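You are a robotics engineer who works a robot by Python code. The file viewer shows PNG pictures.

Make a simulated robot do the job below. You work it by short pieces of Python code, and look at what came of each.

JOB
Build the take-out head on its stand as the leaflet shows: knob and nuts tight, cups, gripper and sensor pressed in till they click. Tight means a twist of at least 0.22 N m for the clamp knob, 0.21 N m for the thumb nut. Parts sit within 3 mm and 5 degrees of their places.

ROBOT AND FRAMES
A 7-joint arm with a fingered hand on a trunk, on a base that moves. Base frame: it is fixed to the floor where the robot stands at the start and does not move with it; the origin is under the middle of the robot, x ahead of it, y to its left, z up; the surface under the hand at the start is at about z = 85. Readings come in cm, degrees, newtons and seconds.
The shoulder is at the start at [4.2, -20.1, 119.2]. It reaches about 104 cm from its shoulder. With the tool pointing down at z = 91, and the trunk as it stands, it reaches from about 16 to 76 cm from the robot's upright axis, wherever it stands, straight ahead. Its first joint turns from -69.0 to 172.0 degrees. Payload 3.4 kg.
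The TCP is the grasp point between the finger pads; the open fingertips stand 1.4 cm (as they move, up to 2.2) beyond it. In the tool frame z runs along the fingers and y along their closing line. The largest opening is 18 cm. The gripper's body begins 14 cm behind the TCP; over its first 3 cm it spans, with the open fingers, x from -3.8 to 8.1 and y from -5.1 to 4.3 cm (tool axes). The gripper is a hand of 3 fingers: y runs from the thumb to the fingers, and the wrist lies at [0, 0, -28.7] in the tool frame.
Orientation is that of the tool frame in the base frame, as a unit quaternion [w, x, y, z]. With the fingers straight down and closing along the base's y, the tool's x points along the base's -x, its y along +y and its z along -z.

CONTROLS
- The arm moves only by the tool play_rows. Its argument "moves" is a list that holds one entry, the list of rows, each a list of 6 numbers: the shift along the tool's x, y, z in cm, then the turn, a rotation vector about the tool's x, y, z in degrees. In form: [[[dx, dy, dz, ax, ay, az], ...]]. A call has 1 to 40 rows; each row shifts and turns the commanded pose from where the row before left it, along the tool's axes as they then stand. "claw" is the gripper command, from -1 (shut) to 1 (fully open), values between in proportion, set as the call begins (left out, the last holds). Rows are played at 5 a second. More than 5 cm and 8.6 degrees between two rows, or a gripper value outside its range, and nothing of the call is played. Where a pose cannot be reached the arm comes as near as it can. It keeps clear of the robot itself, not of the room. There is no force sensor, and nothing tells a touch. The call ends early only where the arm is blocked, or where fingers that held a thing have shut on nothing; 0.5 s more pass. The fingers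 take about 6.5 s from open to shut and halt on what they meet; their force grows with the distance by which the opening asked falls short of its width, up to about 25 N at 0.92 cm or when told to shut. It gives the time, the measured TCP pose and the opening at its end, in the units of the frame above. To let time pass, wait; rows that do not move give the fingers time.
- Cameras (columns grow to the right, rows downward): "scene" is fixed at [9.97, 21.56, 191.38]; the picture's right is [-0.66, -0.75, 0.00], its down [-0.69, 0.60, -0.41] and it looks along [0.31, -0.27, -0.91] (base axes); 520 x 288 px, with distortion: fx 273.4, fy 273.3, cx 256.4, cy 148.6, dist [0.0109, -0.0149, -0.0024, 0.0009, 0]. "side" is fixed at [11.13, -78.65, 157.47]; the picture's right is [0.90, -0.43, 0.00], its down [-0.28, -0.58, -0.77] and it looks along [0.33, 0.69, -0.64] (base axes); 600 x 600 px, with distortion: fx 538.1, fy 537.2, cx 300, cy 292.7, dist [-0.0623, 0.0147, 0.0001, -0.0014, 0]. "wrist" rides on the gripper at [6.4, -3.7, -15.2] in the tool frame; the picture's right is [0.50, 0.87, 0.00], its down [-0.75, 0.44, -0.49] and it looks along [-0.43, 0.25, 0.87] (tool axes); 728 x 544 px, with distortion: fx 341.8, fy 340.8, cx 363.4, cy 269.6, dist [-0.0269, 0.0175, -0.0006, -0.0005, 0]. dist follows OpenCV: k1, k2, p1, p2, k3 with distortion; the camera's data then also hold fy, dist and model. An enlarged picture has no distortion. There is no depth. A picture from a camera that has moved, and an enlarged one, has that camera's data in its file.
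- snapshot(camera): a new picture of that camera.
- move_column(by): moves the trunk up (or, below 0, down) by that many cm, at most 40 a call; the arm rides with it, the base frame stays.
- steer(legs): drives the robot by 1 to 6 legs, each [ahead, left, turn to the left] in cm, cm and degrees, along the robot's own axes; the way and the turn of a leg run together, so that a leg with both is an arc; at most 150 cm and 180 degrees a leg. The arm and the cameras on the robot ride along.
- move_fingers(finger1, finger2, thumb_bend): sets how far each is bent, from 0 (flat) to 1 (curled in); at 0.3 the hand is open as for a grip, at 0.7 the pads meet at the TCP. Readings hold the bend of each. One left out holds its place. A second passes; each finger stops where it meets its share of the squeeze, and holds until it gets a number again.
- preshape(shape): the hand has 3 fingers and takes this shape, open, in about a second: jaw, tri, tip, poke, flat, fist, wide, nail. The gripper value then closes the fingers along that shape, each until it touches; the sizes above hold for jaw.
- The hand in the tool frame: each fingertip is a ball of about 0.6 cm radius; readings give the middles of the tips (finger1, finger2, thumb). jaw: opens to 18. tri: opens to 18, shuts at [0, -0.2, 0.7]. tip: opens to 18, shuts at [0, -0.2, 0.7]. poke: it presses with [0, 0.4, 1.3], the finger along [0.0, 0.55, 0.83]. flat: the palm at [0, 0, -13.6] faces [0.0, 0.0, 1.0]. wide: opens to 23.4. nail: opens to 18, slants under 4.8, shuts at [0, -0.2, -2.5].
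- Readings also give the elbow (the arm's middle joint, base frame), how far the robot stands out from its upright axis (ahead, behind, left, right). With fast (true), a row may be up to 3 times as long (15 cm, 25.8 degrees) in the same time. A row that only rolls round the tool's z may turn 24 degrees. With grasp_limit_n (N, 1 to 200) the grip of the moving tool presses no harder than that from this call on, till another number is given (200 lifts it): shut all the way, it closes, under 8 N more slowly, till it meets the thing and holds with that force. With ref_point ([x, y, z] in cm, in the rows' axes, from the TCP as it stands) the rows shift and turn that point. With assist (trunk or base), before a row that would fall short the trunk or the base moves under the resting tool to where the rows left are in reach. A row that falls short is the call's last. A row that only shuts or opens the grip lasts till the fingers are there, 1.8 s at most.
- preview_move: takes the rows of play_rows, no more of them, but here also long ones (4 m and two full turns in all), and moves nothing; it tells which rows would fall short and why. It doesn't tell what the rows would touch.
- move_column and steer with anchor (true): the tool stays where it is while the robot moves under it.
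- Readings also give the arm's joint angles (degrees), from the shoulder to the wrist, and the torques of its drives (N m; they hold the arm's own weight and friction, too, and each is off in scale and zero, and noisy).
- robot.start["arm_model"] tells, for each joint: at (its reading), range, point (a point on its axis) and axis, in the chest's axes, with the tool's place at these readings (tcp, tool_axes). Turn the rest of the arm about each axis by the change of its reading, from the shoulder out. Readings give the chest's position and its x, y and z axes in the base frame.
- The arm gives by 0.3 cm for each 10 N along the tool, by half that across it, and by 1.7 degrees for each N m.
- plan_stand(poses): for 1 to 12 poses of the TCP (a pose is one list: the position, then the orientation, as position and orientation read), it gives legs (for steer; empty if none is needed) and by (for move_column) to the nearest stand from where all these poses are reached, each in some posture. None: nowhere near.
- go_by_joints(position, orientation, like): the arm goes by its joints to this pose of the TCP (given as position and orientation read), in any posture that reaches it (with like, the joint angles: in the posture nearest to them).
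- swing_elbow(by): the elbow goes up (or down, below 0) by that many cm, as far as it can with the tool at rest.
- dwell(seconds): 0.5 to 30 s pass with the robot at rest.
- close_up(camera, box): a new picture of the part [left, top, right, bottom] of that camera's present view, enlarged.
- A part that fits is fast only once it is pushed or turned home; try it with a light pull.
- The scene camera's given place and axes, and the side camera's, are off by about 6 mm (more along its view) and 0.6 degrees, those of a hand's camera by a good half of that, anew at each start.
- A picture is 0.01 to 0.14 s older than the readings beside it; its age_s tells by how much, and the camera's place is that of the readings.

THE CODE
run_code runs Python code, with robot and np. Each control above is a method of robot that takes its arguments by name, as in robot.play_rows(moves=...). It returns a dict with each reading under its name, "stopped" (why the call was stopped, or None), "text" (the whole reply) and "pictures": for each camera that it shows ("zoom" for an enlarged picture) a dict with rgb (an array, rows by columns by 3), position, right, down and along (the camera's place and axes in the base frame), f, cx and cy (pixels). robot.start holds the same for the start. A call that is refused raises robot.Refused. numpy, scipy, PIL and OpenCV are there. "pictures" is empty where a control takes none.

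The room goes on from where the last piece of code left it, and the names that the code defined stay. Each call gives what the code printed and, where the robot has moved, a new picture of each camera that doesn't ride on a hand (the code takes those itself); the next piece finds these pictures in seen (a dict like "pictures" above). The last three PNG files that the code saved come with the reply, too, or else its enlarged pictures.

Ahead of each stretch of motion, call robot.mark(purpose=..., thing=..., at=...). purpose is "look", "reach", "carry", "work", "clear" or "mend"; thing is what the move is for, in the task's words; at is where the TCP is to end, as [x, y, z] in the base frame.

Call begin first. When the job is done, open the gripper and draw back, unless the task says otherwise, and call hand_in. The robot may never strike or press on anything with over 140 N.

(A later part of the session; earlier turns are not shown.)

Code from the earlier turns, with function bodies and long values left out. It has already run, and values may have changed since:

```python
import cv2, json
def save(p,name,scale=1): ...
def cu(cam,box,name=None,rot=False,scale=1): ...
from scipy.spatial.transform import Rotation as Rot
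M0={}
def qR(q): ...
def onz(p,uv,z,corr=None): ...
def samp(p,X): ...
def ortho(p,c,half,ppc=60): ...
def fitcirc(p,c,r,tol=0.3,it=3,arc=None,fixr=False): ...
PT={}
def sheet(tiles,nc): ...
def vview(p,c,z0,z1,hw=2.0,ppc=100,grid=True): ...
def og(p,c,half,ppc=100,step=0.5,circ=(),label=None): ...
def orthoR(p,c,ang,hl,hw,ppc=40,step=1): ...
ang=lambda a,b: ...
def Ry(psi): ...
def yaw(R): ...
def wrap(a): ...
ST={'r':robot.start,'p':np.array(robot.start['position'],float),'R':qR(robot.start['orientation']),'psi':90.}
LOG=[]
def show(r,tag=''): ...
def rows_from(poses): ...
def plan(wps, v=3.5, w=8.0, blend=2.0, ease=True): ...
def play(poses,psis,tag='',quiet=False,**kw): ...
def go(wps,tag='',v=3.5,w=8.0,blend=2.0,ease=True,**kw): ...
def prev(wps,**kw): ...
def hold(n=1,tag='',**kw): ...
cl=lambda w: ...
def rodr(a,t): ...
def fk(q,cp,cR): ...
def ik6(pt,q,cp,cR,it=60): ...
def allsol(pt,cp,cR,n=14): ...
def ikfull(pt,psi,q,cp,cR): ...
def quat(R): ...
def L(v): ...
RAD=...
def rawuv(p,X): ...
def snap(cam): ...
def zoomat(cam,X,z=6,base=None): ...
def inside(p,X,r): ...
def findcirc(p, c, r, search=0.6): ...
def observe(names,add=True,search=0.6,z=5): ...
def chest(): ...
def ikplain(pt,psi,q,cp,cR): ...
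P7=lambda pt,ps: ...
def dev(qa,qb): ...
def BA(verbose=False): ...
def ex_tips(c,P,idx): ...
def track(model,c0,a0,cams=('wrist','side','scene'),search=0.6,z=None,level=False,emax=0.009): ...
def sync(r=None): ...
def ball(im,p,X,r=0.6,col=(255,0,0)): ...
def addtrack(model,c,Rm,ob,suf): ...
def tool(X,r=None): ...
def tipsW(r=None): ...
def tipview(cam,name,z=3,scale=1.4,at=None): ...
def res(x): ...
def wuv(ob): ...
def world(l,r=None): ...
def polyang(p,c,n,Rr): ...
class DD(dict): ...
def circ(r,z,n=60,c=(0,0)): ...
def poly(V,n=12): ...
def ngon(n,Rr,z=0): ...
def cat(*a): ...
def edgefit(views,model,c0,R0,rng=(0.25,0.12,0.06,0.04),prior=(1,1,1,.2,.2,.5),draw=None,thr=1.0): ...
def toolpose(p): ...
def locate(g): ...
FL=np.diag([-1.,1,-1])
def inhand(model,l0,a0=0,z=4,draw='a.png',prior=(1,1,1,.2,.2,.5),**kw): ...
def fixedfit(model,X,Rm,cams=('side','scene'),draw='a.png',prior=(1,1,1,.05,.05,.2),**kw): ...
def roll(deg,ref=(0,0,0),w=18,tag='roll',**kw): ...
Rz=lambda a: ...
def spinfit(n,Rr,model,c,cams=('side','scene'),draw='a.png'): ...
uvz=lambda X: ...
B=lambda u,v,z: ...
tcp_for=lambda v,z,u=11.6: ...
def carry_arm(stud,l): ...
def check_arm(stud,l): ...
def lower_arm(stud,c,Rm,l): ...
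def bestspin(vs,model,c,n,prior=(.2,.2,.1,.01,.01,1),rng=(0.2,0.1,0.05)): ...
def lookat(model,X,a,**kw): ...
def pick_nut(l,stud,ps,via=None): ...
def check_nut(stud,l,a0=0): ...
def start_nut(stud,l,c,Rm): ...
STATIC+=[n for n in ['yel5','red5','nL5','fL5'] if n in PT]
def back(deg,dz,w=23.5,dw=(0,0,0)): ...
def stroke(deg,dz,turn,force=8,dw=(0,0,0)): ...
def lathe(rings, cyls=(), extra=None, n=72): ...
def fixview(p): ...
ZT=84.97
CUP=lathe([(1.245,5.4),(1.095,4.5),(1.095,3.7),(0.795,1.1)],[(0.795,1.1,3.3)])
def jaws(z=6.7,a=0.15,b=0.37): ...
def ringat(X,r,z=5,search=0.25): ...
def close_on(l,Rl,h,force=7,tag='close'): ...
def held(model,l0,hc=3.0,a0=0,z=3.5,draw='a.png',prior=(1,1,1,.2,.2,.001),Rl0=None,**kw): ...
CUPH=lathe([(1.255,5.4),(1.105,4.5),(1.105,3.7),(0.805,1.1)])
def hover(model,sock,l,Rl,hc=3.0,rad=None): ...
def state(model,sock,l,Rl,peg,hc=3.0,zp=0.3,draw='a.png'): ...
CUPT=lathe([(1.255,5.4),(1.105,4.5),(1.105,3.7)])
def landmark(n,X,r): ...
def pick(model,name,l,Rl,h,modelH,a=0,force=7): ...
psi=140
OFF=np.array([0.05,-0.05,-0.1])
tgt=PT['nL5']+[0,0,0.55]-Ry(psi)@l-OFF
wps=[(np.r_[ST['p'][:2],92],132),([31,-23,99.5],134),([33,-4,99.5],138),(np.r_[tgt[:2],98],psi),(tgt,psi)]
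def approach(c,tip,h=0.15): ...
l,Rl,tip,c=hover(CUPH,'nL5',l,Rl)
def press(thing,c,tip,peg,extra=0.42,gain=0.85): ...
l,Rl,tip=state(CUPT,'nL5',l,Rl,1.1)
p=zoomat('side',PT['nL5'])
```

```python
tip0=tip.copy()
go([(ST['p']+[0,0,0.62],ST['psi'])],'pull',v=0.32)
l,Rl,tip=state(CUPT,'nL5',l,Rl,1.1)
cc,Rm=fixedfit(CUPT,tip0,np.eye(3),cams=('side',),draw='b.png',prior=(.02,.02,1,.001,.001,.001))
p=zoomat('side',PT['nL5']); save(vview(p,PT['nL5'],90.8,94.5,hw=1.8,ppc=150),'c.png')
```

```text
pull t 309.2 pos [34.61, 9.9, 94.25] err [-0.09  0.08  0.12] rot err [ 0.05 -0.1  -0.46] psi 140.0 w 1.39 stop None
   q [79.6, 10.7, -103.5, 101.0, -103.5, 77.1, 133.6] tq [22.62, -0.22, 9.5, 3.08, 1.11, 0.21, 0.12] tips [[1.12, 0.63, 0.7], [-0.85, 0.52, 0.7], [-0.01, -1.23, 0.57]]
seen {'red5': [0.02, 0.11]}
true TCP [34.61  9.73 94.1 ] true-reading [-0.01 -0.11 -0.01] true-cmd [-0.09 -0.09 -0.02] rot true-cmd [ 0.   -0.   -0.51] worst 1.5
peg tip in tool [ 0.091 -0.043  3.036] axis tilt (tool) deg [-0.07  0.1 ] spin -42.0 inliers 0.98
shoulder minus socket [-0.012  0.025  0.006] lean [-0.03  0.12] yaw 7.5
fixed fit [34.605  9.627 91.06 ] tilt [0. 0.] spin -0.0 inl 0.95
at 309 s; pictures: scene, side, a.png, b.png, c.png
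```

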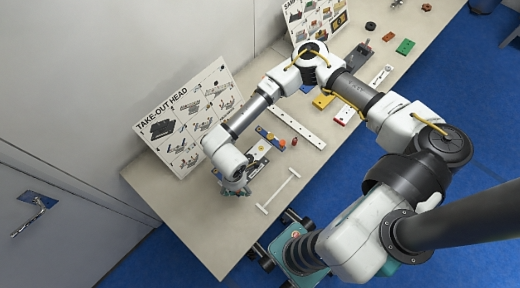

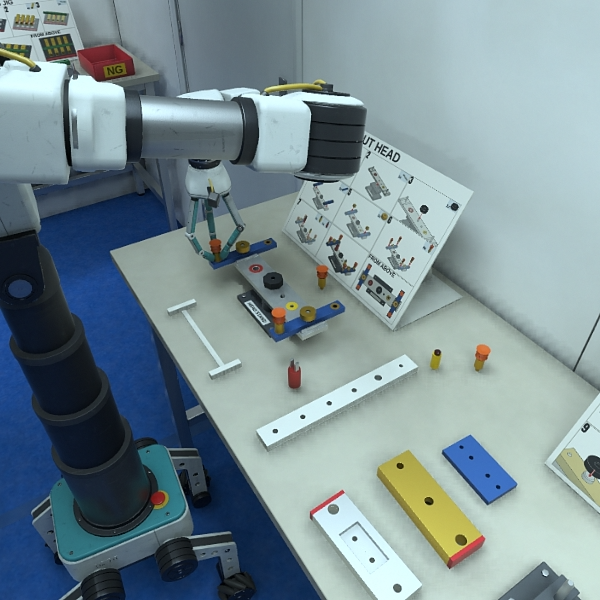

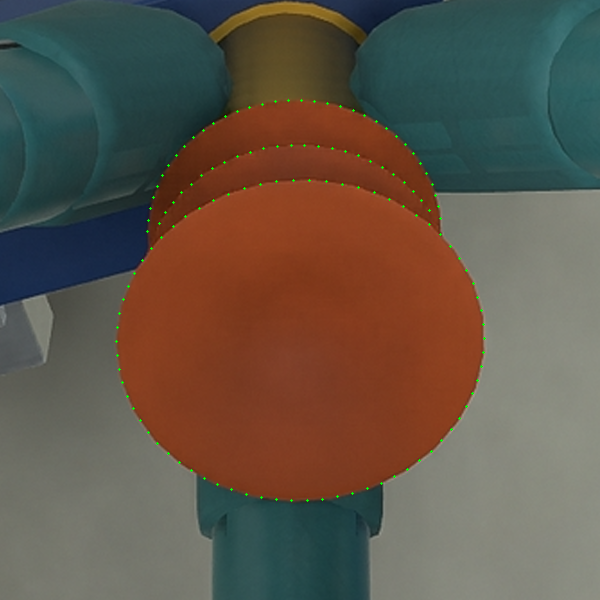

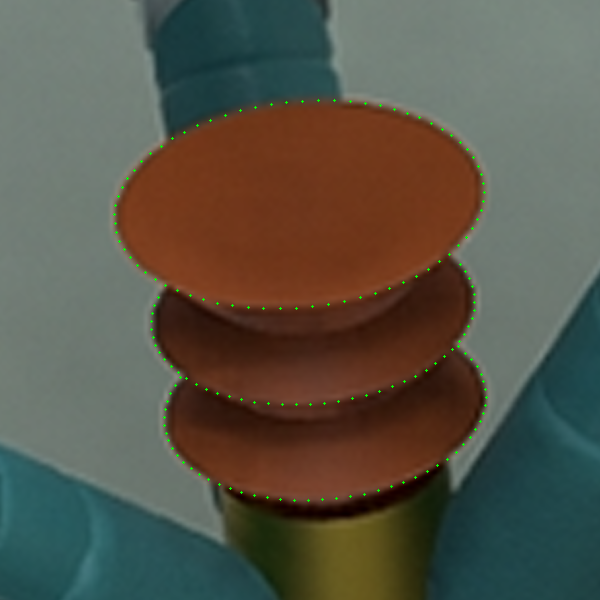

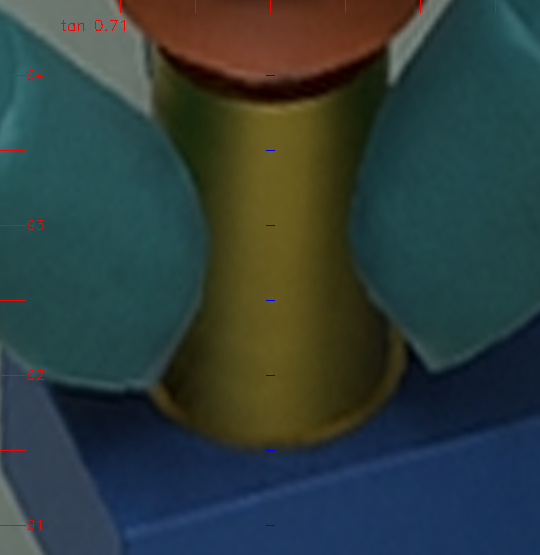

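```python
STATIC.remove('nL5'); landmark('k2',[34.60,9.62,96.46],RAD['c1'])
OFF=np.array([-0.05,-0.1,0.13]); psi=140
robot.mark(purpose='clear',thing='second cup',at=np.r_[ST['p'][:2],98.6].round(2).tolist())
hold(1,'open',claw=cl(4.0))
c=PT['c1']-OFF
robot.mark(purpose='reach',thing='third cup',at=[round(c[0],2),round(c[1],2),87.8])
go([(np.r_[ST['p'][:2],99.8],psi),(np.r_[ST['p'][:2]*.6+c[:2]*.4,99.2],psi),(np.r_[c[:2],96],psi),(np.r_[c[:2],92.3],psi)],'over c1',v=3.2,blend=1.8)
g=observe(STATIC,z=3.5); locate(g)
l,Rl=lookat(CUP,np.r_[PT['c1'][:2],ZT],0,prior=(1,1,.03,.002,.002,.001),z=3); print('cup from tool',(ST['true'][1]@(l+Rl@[0,0,2.25])).round(3))
save(snap('wrist'),'b.png')
```

```text
open t 310.6 pos [34.78, 9.85, 94.27] err [0.08 0.03 0.14] rot err [ 0.    0.   -0.46] psi 140.0 w 4.02 stop None
   q [79.8, 10.8, -103.4, 101.2, -103.5, 77.2, 133.6] tq [21.27, -1.28, 8.89, 2.99, 0.96, -0.07, 0.18] tips [[2.18, 1.33, 0.68], [-2.18, 1.33, 0.76], [0.0, -2.62, 0.69]]
over c1 t 313.5 pos [53.73, -0.7, 92.25] err [-0.07 -0.19 -0.05] rot err [-0.25  0.26 -0.31] psi 140.0 w 4.02 stop None
   q [79.2, 20.8, -100.8, 76.8, -97.0, 73.9, 98.4] tq [24.88, -0.46, 8.68, 2.27, 0.82, -0.14, 0.19] tips [[2.18, 1.33, 0.68], [-2.18, 1.33, 0.76], [0.0, -2.62, 0.69]]
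seen {'pin': [0.01, 0.11], 'c1': [0.0, 0.09], 'fL5': [0.01, 0.08]}
true TCP [53.65 -0.75 92.31] true-reading [ 0.   -0.1   0.02] true-cmd [-0.15 -0.25  0.01] rot true-cmd [-0.17  0.34 -0.4 ] worst 1.5
in tool [-1.900e-01 -6.000e-03  7.312e+00] axis tilt deg [0.14 0.08] spin -50.0 inliers 0.98
cup from tool [ 0.091  0.123 -5.063]
at 314 s; pictures: scene, side, a.png, b.png
```

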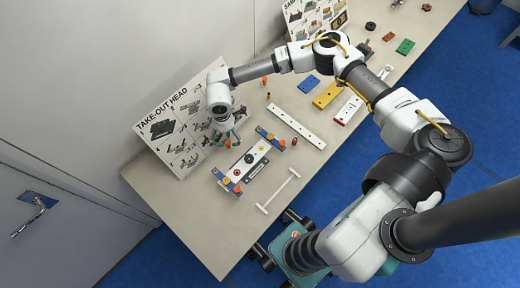

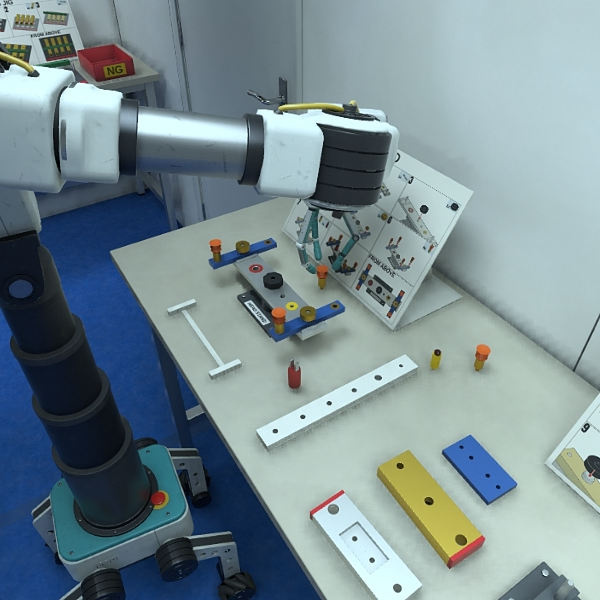

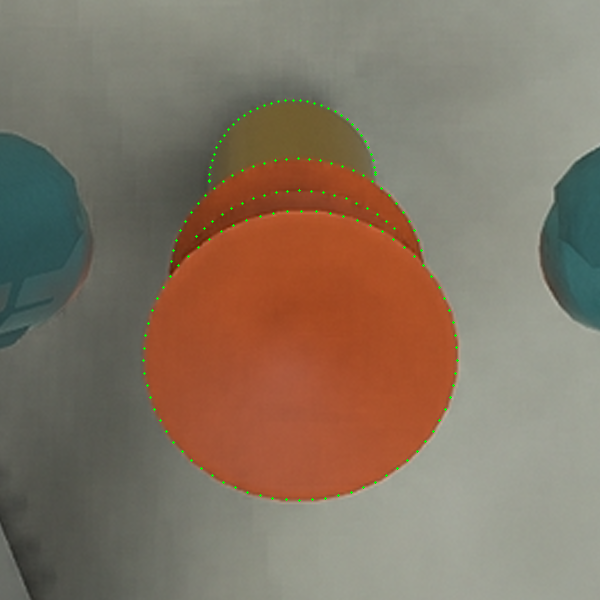

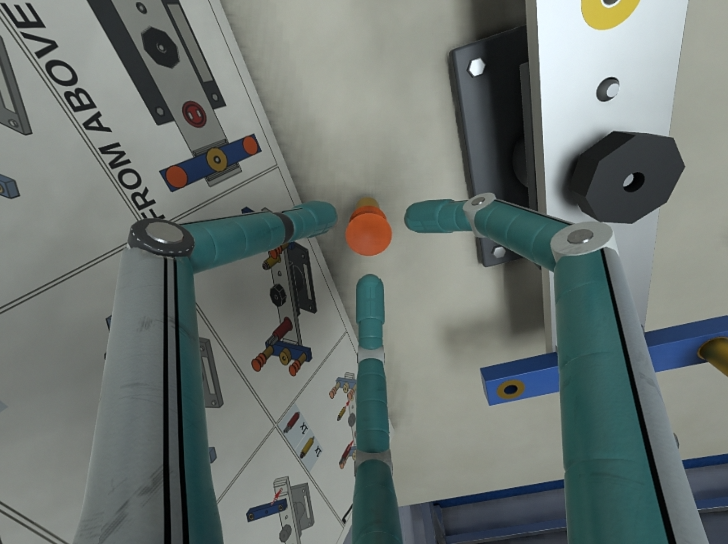

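```python
cu('wrist',[110,10,310,200],'b.png'); cu('wrist',[140,70,250,160],'c.png')
l,Rl=pick(CUP,'c1',l,Rl,2.3,CUPH)
```

```text
down t 314.9 pos [53.76, -0.43, 87.86] err [-0.18 -0.07 -0.13] rot err [-0.25  0.26 -0.31] psi 140.0 w 4.02 stop None
   q [75.6, 19.1, -101.7, 72.6, -98.8, 70.8, 96.9] tq [24.74, -0.64, 8.34, 2.23, 0.76, -0.16, 0.17] tips [[2.18, 1.33, 0.68], [-2.18, 1.33, 0.76], [0.0, -2.62, 0.69]]
seen {'pin': [-0.04, -0.01], 'c1': [-0.03, 0.0], 'red5': [-0.08, 0.02], 'fL5': [-0.08, 0.06]}
true TCP [53.83 -0.66 88.02] true-reading [ 0.04 -0.   -0.02] true-cmd [-0.11 -0.3   0.03] rot true-cmd [-0.22  0.24 -0.46] worst 1.5
peg tip in tool [-3.000e-03  8.300e-02  3.056e+00] axis tilt (tool) deg [0.29 0.13] spin -50.0 inliers 0.97
grip point off chuck centre [-0.041  0.068  0.756]
close t 318.0 pos [53.89, -0.3, 88.05] err [-0.02 -0.02  0.06] rot err [-0.25  0.26 -0.31] psi 140.0 w 1.26 stop None
   q [75.5, 19.0, -101.7, 72.5, -98.9, 70.7, 96.9] tq [25.35, -0.06, 8.38, 2.26, 0.94, -0.05, 0.13] tips [[1.11, 0.72, 0.78], [-1.1, 0.63, 0.7], [-0.03, -0.89, 0.57]]
peg tip in tool [-0.023  0.103  2.899] axis tilt (tool) deg [ 1.85 -0.7 ] spin -50.0 inliers 0.27
at 318 s; pictures: scene, side, b.png, c.png, a.png
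```

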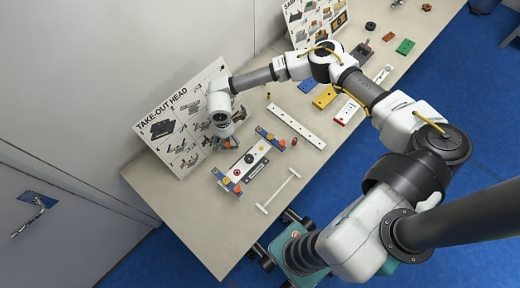

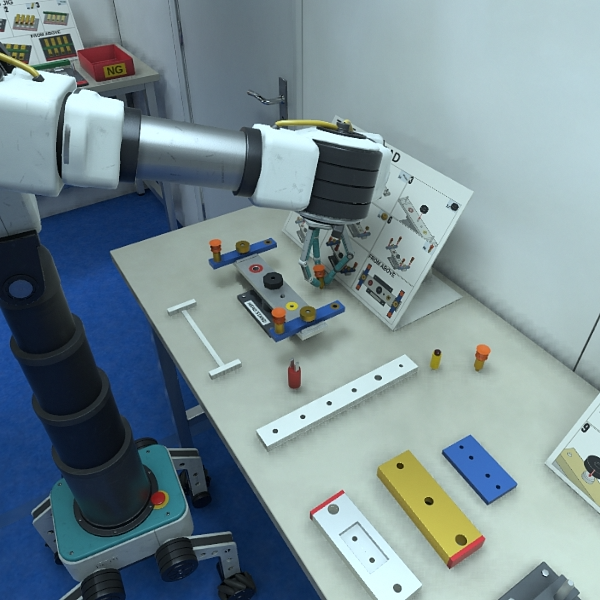

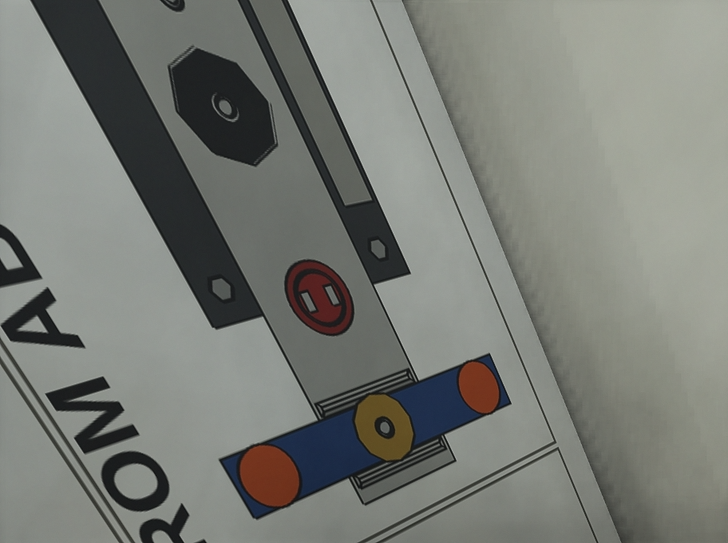

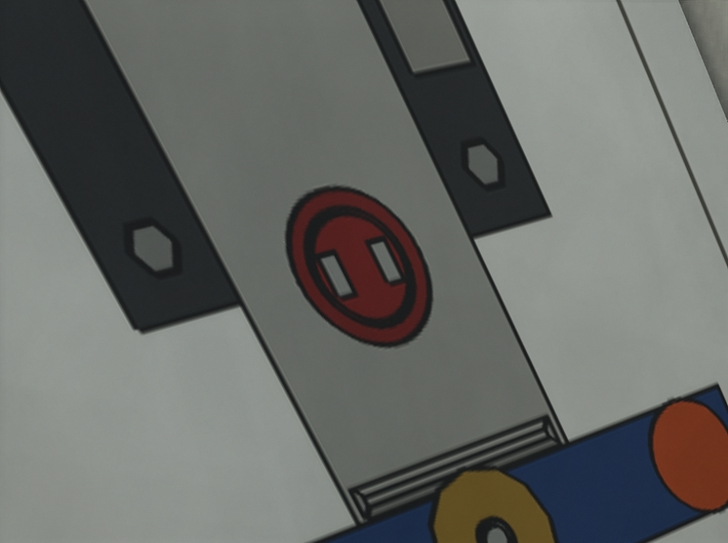

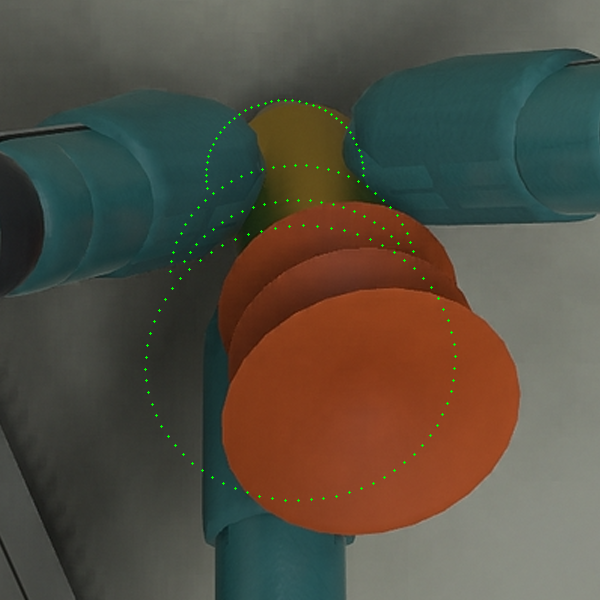

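```python
g=observe(STATIC,z=3.5); T=locate(g)
best=None
for ty in (8,11,14):
    R0=Rot.from_rotvec([np.radians(ty),0,0]).as_matrix()@FL
    print(R0[:,2].round(2)); l,Rl=held(CUPH,[0,0.0,3.05],Rl0=R0,prior=(1,1,.3,.3,.3,.001),rng=(.4,.25,.12,.06,.04),draw='a.png' if ty==11 else None)
    if ty==11: best=l,Rl
l,Rl=best; R=ST['true'][1]; print('tip',T+R@l,'lean',np.degrees((R@Rl)[:2,2]))
cc,Rm=fixedfit(CUP,T+R@l,R@Rl,draw='b.png',prior=(1,1,1,.05,.05,.001))
```

```text
seen {'pin': [-0.03, -0.08], 'red5': [-0.06, -0.05], 'fL5': [-0.06, -0.01]}
true TCP [53.87 -0.53 88.  ] true-reading [ 0.02  0.07 -0.03] true-cmd [-0.04 -0.25  0.02] rot true-cmd [-0.3   0.21 -0.43] worst 1.0
[ 0.    0.14 -0.99]
peg tip in tool [0.072 0.044 2.942] axis tilt (tool) deg [-0.71  8.23] spin -0.0 inliers 0.92
[ 0.    0.19 -0.98]
peg tip in tool [0.075 0.052 2.947] axis tilt (tool) deg [-0.77  8.15] spin 0.0 inliers 0.89
[ 0.    0.24 -0.97]
peg tip in tool [0.075 0.054 2.951] axis tilt (tool) deg [-0.77  8.13] spin 0.1 inliers 0.94
tip [53.7756865  -0.57194518 85.05563674] lean [-5.49681543  6.16768586]
fixed fit [53.743 -0.521 85.026] tilt [-5.4  5.6] spin 49.6 inl 0.84
at 318 s; pictures: a.png, b.png
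```

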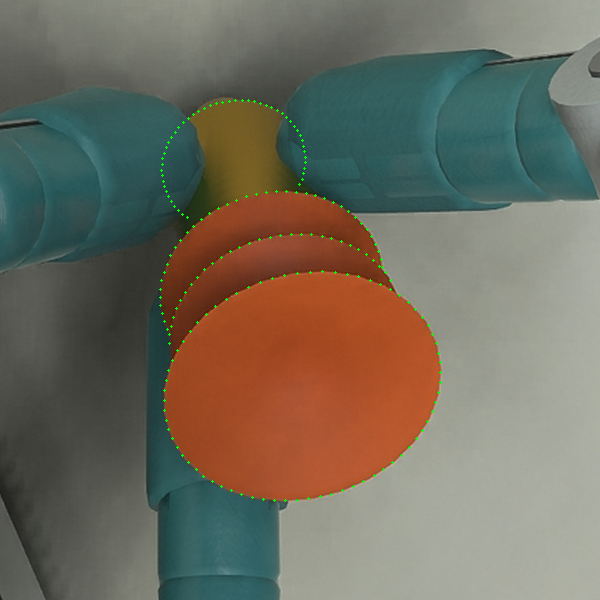

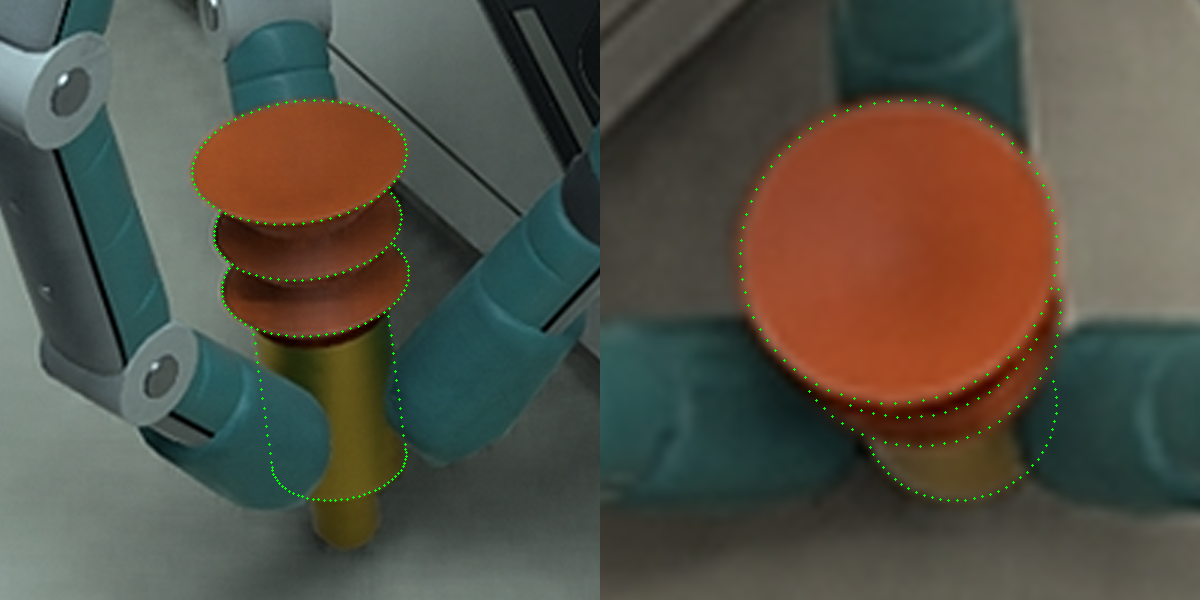

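```python
def upright(Rl,psi=None):
    # commanded tilt vector that makes the held part upright at psi
    Rt=ST['true'][1]; E=Rt@ST['R'].T; psi=ST['psi'] if psi is None else psi
    a=Ry(psi)@Rl[:,2]; b=E.T@[0,0,1.]; k=np.cross(a,b); tv=k/np.linalg.norm(k)*np.arccos(a@b)
    return np.degrees(tv),E@Rot.from_rotvec(tv).as_matrix()@Ry(psi)
tv,Rn=upright(Rl); print(tv,(Rn@Rl)[:,2])
OFF=np.array([-0.05,-0.15,0.0])
tgt=PT['fL5']+[0,0,0.8]-Rn@l-OFF
wps=[(np.r_[ST['p'][:2],91],psi,tv*0),(np.r_[ST['p'][:2]*.8+tgt[:2]*.2,97.3],psi,tv*.6),(np.r_[tgt[:2],97.6],psi,tv),(tgt,psi,tv)]
r=prev(wps,v=2.4,blend=2); assert 'every row is in reach' in r['text']
robot.mark(purpose='carry',thing='third cup',at=(tgt-[0,0,1.9]).round(2).tolist())
go(wps,'carry',v=2.4,blend=2)
l,Rl,tip,c=hover(CUPH,'fL5',l,Rl)
cc,Rm=fixedfit(CUP,tip,ST['true'][1]@Rl,draw='c.png',prior=(1,1,1,.05,.05,.001))
```

```text
[6.14760974 5.56218501 0.05184101] [ 7.09359676e-16 -9.05707327e-19  1.00000000e+00]
11 every row is in reach
fingertips at the last pose, as now bent (base frame): [[45.6, 10.4, 95.4], [47.1, 12.0, 95.4], [47.6, 10.2, 95.2]]
carry t 320.7 pos [46.93, 10.59, 96.0] err [-0.02 -0.18  0.12] rot err [-0.11 -0.07 -0.26] psi 140.0 w 1.25 stop None
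   q [79.1, 13.1, -97.6, 79.7, -91.6, 74.8, 106.6] tq [24.43, -0.14, 8.36, 2.86, 0.99, -0.2, 0.15] tips [[1.11, 0.72, 0.78], [-1.1, 0.63, 0.7], [-0.01, -0.95, 0.74]]
seen {'red5': [-0.01, 0.04], 'k2': [-0.04, 0.05]}
true TCP [46.89 10.58 96.05] true-reading [-0.   -0.03 -0.05] true-cmd [-0.07 -0.2   0.18] rot true-cmd [-0.14 -0.07 -0.19] worst 0.7
peg tip in tool [0.079 0.084 2.951] axis tilt (tool) deg [-0.99  7.65] spin 0.0 inliers 0.92
ring [46.522 10.9   92.165] r 0.894 e 0.0037
peg tip [46.491 10.878 93.14 ] minus socket (map) [-0.032 -0.021  0.976] minus socket (seen) [-0.031 -0.022  0.976] lean [ 0.24 -0.32]
fixed fit [46.491 10.869 93.185] tilt [ 0.3 -0.6] spin 49.9 inl 0.85
at 321 s; pictures: scene, side, a.png, b.png, c.png
```

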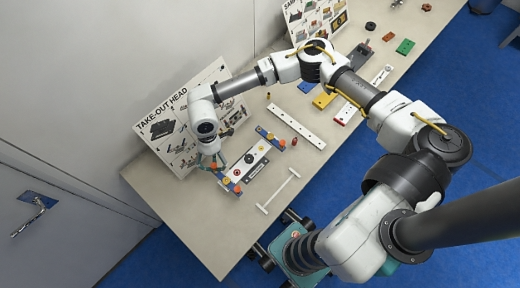

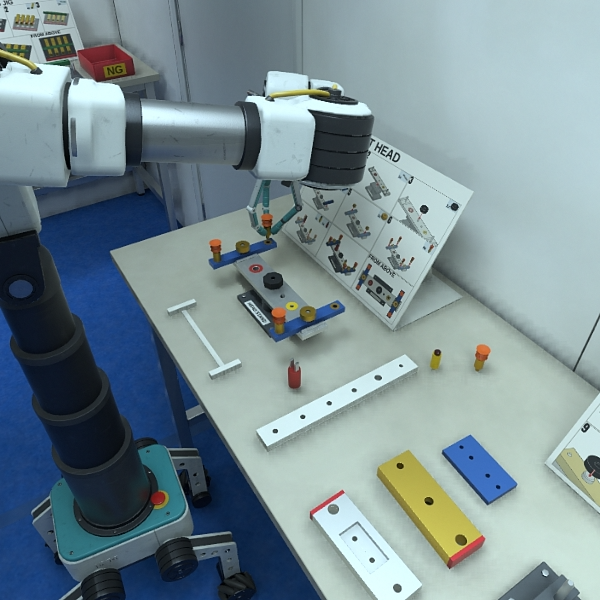

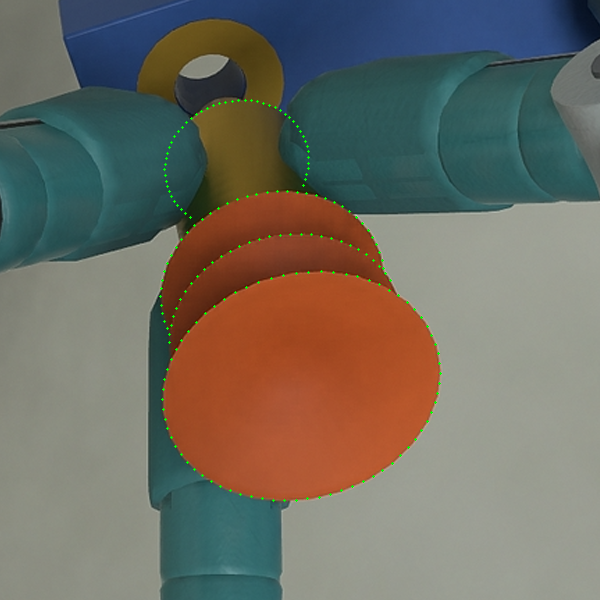

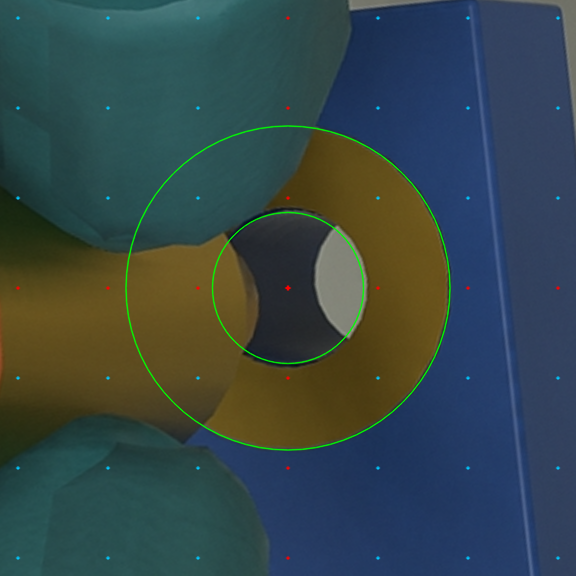

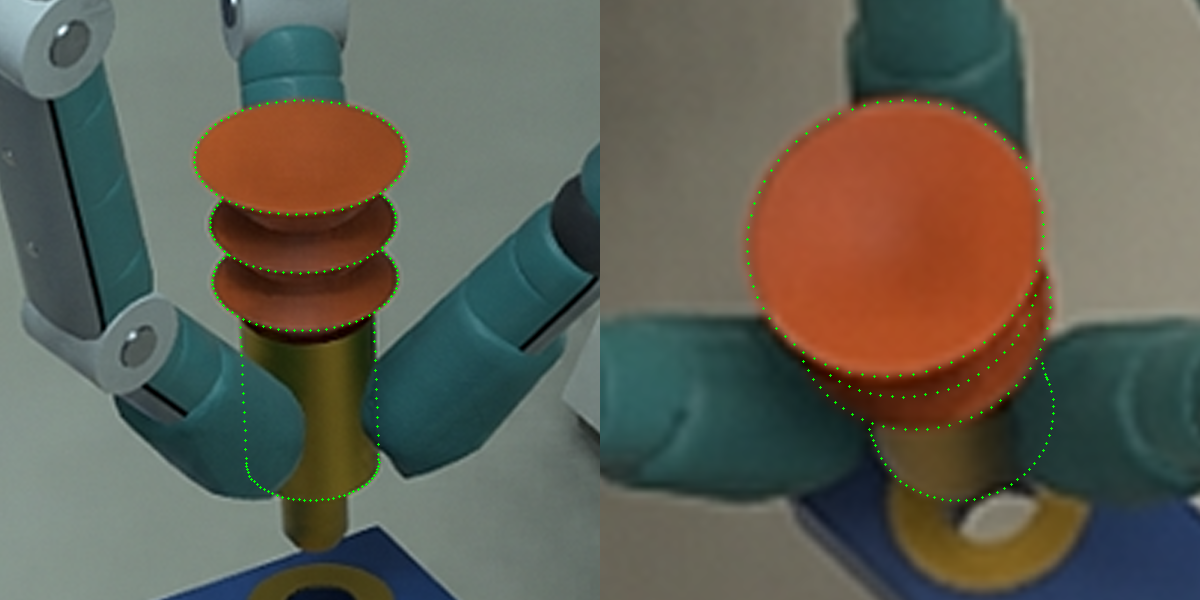

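```python
def tilt(): return np.degrees(Rot.from_matrix(ST['R']@Ry(ST['psi']).T).as_rotvec())
def approach(c,tip,h=0.15,gain=1.0):
    d=(c-tip)*[gain,gain,1]; go([(ST['p']+d+[0,0,h],ST['psi'],tilt())],'mouth',v=0.5)
def press(thing,c,tip,peg,extra=0.42,gain=0.85,**kw):
    d=c-tip; P=ST['p']+np.r_[d[:2]*gain,0]; E=P+[0,0,d[2]-peg-extra]; psi=ST['psi']; t=tilt()
    robot.mark(purpose='work',thing=thing,at=E.round(2).tolist())
    go([(P+[0,0,min(d[2],0)*0.8-0.05],psi,t),(E,psi,t)],'press',v=0.28,blend=.05,**kw)
def pull(d=0.62): go([(ST['p']+[0,0,d],ST['psi'],tilt())],'pull',v=0.32)
approach(c,tip,-0.35,gain=0.5)
l,Rl,tip=state(CUPH,'fL5',l,Rl,1.1,zp=0.05)
cc,Rm=fixedfit(CUP,tip,ST['true'][1]@Rl,draw='c.png',prior=(1,1,1,.05,.05,.001))
```

```text
mouth t 322.1 pos [46.9, 10.81, 94.64] err [-0.07  0.03  0.09] rot err [-0.11 -0.07 -0.26] psi 140.0 w 1.25 stop None
   q [78.0, 12.7, -98.1, 78.7, -92.2, 73.9, 106.1] tq [24.44, -1.51, 8.8, 2.5, 0.92, -0.2, 0.1] tips [[1.11, 0.72, 0.78], [-1.09, 0.72, 0.67], [0.02, -0.92, 0.6]]
seen {'red5': [0.1, -0.03], 'k2': [0.13, -0.07]}
true TCP [46.91 10.6  94.7 ] true-reading [-0.07  0.02  0.06] true-cmd [-0.06 -0.18  0.15] rot true-cmd [-0.12 -0.13 -0.21] worst 1.0
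peg tip in tool [0.082 0.089 2.948] axis tilt (tool) deg [-0.8   7.81] spin 0.0 inliers 0.91
shoulder minus socket [-0.008  0.001  0.727] lean [-0.06 -0.39] yaw 49.9
fixed fit [46.499 10.898 91.816] tilt [ 0.1 -0.6] spin 49.9 inl 0.88
at 322 s; pictures: scene, side, a.png, c.png
```

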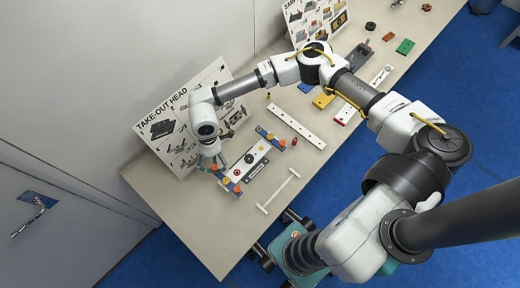

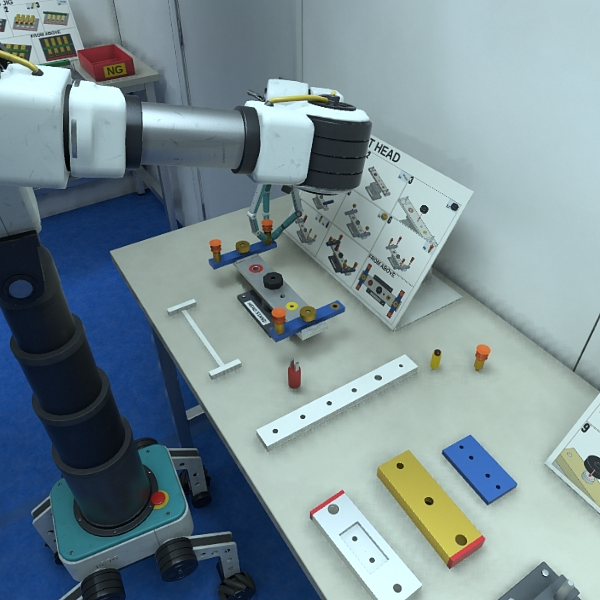

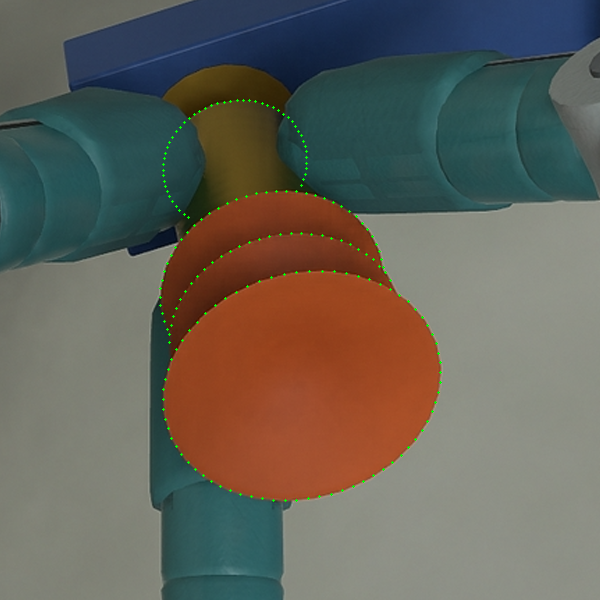

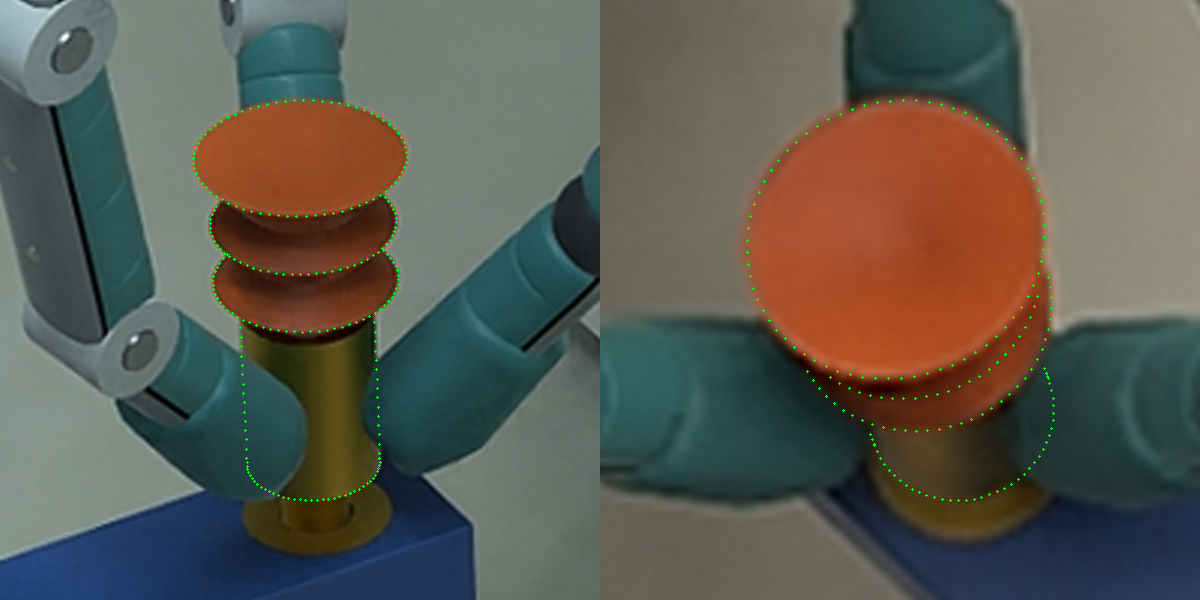

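```python
press('third cup',PT['fL5'],tip,1.1,extra=0.44,claw=-1,grasp_limit_n=9)
l,Rl,tip=state(CUPT,'fL5',l,Rl,1.1); tip0=tip.copy()
cc,Rm=fixedfit(CUPT,tip0,np.eye(3),draw='b.png',prior=(1,1,1,.001,.001,.001))
p=zoomat('side',PT['fL5']); save(vview(p,PT['fL5'],90.8,94.5,hw=1.8,ppc=150),'c.png')
```

```text
press t 323.5 pos [47.04, 10.78, 93.89] err [0.06 0.01 0.51] rot err [ 0.04 -0.13 -0.27] psi 140.0 w 1.24 stop None
   q [77.3, 12.5, -98.3, 77.9, -92.7, 73.3, 105.7] tq [21.12, -1.56, 6.8, 2.31, 0.54, -0.37, 0.03] tips [[1.24, 0.7, 0.59], [-1.08, 0.75, 0.53], [0.02, -0.86, 0.54]]
seen {'red5': [-0.07, 0.06], 'k2': [-0.08, 0.05]}
true TCP [46.94 10.61 93.86] true-reading [ 0.08 -0.06 -0.01] true-cmd [-0.03 -0.16  0.48] rot true-cmd [-0.01 -0.1  -0.3 ] worst 1.1
peg tip in tool [0.087 0.105 2.864] axis tilt (tool) deg [-1.14  8.2 ] spin -0.0 inliers 0.97
shoulder minus socket [ 0.012  0.02  -0.023] lean [-0.11  0.03] yaw 49.8
fixed fit [46.513 10.902 91.086] tilt [0. 0.] spin -0.0 inl 0.92
at 324 s; pictures: scene, side, a.png, b.png, c.png
```

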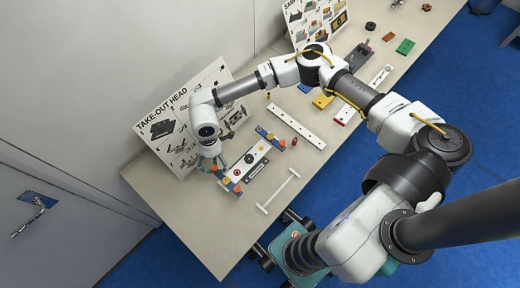

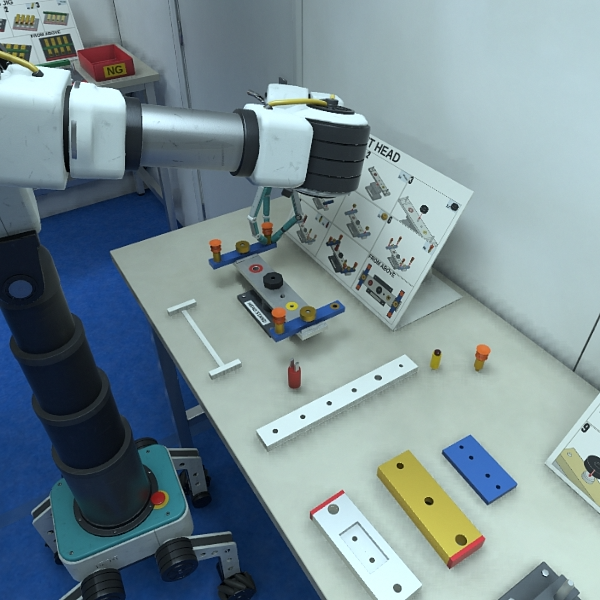

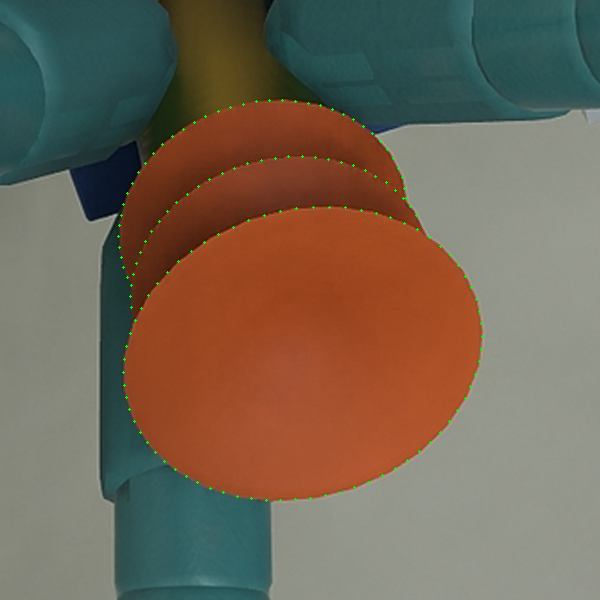

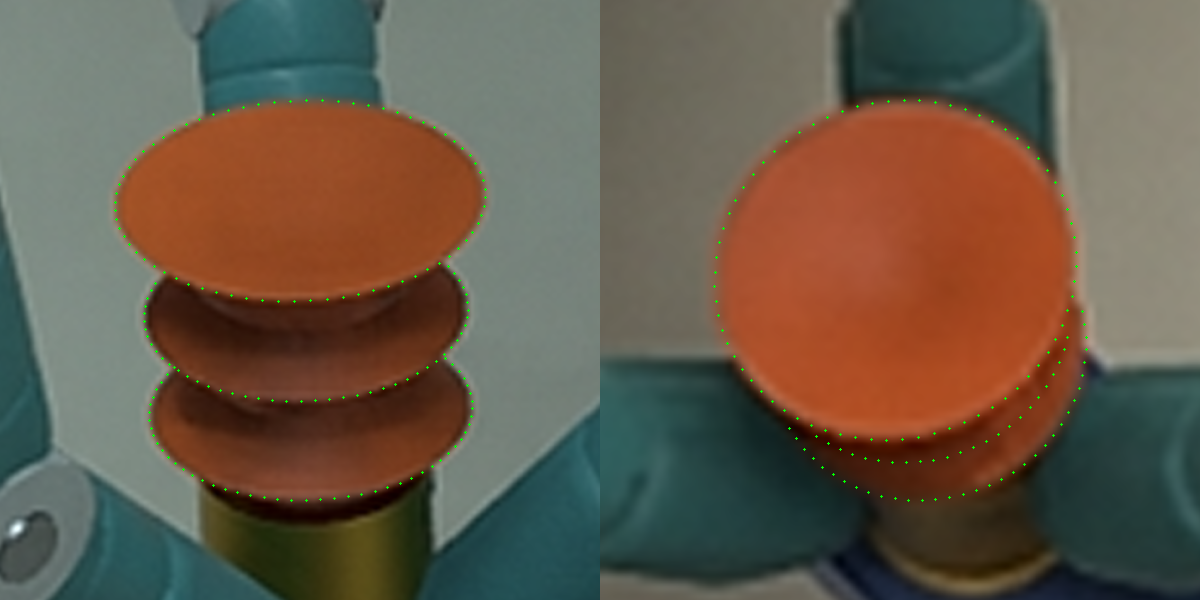

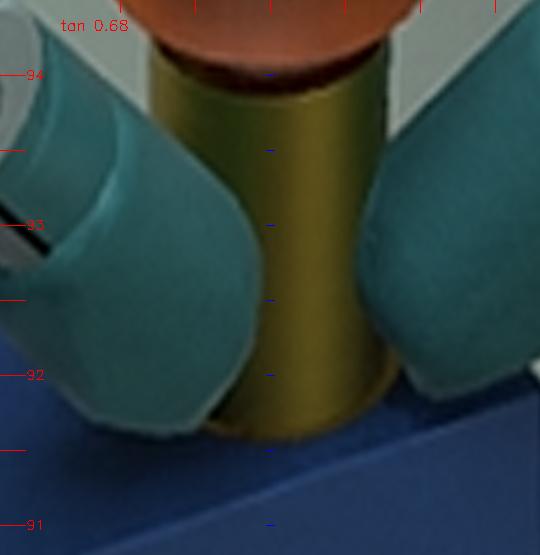

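```python
pull(0.65)
l,Rl,tip=state(CUPT,'fL5',l,Rl,1.1)
cc,Rm=fixedfit(CUPT,tip0,np.eye(3),draw='b.png',prior=(1,1,1,.001,.001,.001))
p=zoomat('side',PT['fL5']); save(vview(p,PT['fL5'],90.8,94.5,hw=1.8,ppc=150),'c.png')
for tag,s in LOG[-22:]: print(tag,s['r']['time'],s['r']['bend'],s['r']['width'])
```

```text
pull t 324.6 pos [46.93, 10.72, 93.97] err [-0.05 -0.05 -0.06] rot err [-0.11 -0.07 -0.26] psi 140.0 w 1.25 stop None
   q [77.4, 12.6, -98.3, 78.3, -92.7, 73.4, 106.0] tq [24.97, -1.69, 8.9, 3.61, 1.61, 0.25, 0.15] tips [[1.24, 0.7, 0.59], [-1.14, 0.57, 0.61], [0.02, -0.77, 0.67]]
seen {'red5': [-0.03, 0.07], 'k2': [-0.02, 0.04]}
true TCP [46.91 10.61 93.92] true-reading [ 0.04 -0.07  0.02] true-cmd [-0.07 -0.16 -0.11] rot true-cmd [-0.07 -0.06 -0.25] worst 1.0
peg tip in tool [0.064 0.081 2.931] axis tilt (tool) deg [-1.1   8.13] spin -0.0 inliers 0.97
shoulder minus socket [ 0.004  0.026 -0.038] lean [-0.03  0.01] yaw 49.9
fixed fit [46.512 10.9   91.086] tilt [0. 0.] spin 0.0 inl 0.93
down 284.2 [0.61, 0.61, 0.61] 3.97
close 285.9 [0.67, 0.68, 0.67] 1.33
carry 288.4 [0.67, 0.68, 0.67] 1.33
enter 290.0 [0.68, 0.68, 0.67] 1.28
press 291.7 [0.68, 0.68, 0.67] 1.28
pull 292.8 [0.68, 0.68, 0.67] 1.27
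open 294.1 [0.61, 0.61, 0.61] 3.93
over c3 297.0 [0.61, 0.61, 0.61] 3.98
down 298.6 [0.61, 0.61, 0.61] 3.98
close 300.6 [0.67, 0.68, 0.66] 1.41
carry 305.1 [0.68, 0.69, 0.66] 1.37
mouth 306.3 [0.68, 0.69, 0.66] 1.37
press 308.2 [0.68, 0.69, 0.66] 1.37
pull 309.2 [0.68, 0.69, 0.66] 1.39
open 310.6 [0.61, 0.61, 0.61] 4.02
over c1 313.5 [0.61, 0.61, 0.61] 4.02
down 314.9 [0.61, 0.61, 0.61] 4.02
close 318.0 [0.67, 0.67, 0.68] 1.26
carry 320.7 [0.67, 0.67, 0.68] 1.25
mouth 322.1 [0.67, 0.67, 0.68] 1.25
press 323.5 [0.67, 0.68, 0.68] 1.24
pull 324.6 [0.67, 0.67, 0.68] 1.25
at 325 s; pictures: scene, side, a.png, b.png, c.png
```

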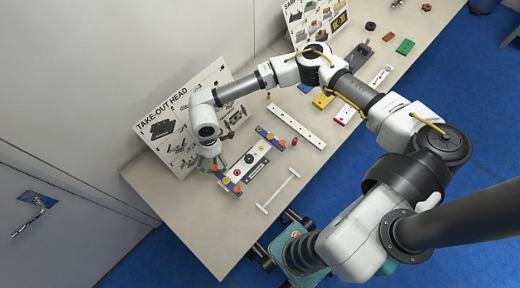

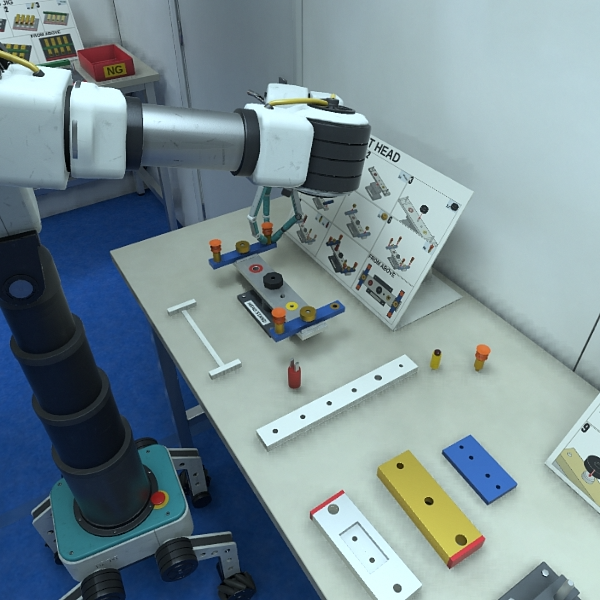

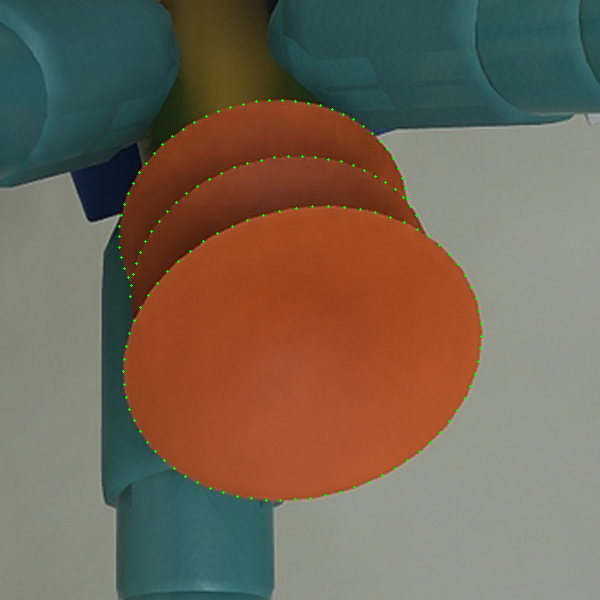

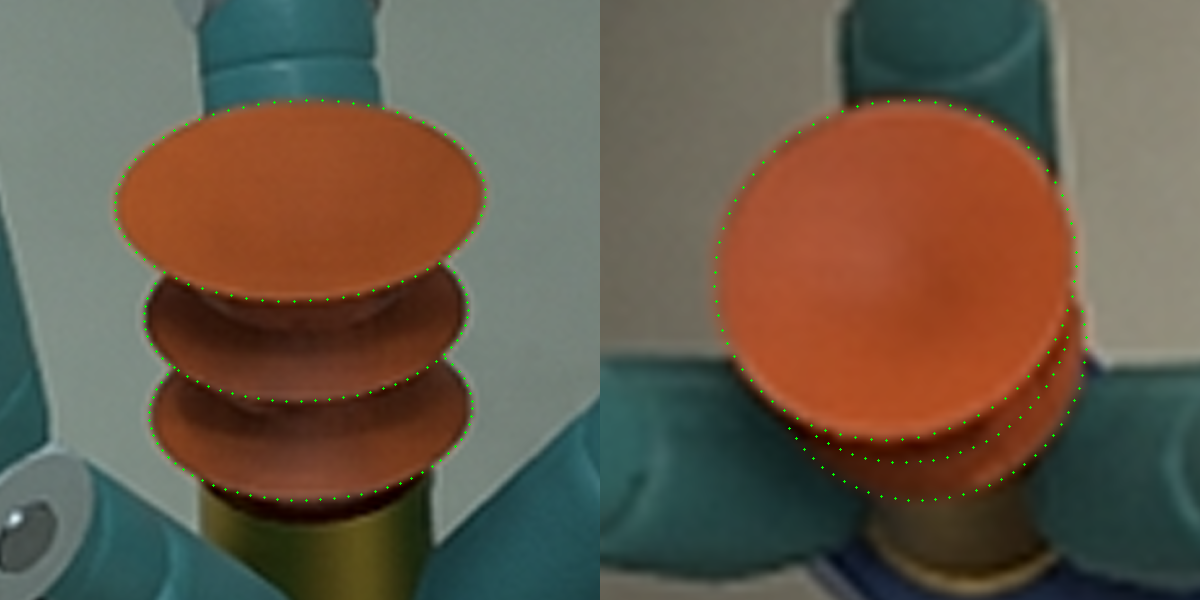

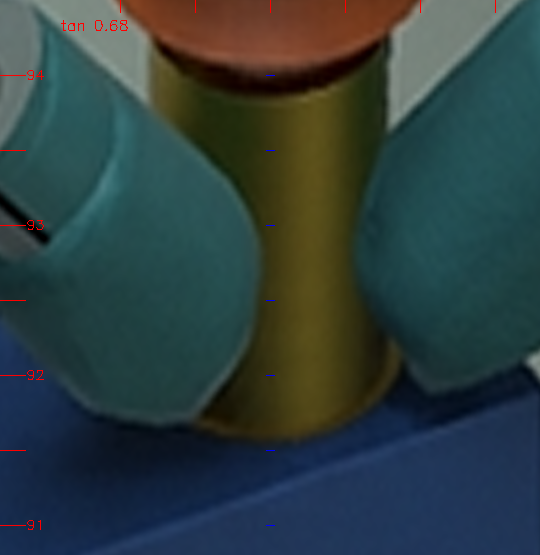

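```python
S=snap('side'); 
def rawon(p,uv,z):
    K=np.array([[p['f'],0,p['cx']],[0,p.get('fy',p['f']),p['cy']],[0,0,1]]); u=cv2.undistortPoints(np.array([[uv]],float),K,np.array(p['dist'],float))[0,0]
    return onz(p,u*p['f']+[p['cx'],p['cy']],z).round(1)
for uv in [(599,392),(520,333),(440,274),(546,463),(599,506),(463,298),(393,330)]: print(uv,rawon(S,uv,ZT))
save(og(M0['scene'],[65,-33,ZT],22,20,step=5),'a.png')
psi=140; t=tilt(); OFF=np.array([-0.1,-0.2,0.0]); c=PT['c4']-OFF
P=ST['p']+0.3*ST['R'][:,1]
wps=[(np.r_[P[:2],100],psi,t),([56,-20,99.3],psi),(np.r_[c[:2],96.5],psi),(np.r_[c[:2],92.4],psi)]
r=prev(wps+[(np.r_[c[:2],88],psi)],v=3.4,blend=1.8)
```

```text
(599, 392) [ 84.4 -47.6  85. ]
(520, 333) [ 82.4 -29.9  85. ]
(440, 274) [79.8 -7.6 85. ]
(546, 463) [ 65.3 -53.9  85. ]
(599, 506) [ 67.  -62.9  85. ]
(463, 298) [ 79.1 -16.4  85. ]
(393, 330) [ 60.4 -18.1  85. ]
21 every row is in reach
fingertips at the last pose, as now bent (base frame): [[66.8, -34.1, 87.6], [68.4, -32.4, 87.6], [68.7, -34.1, 87.5]]
at 325 s; pictures: scene, side, a.png
```

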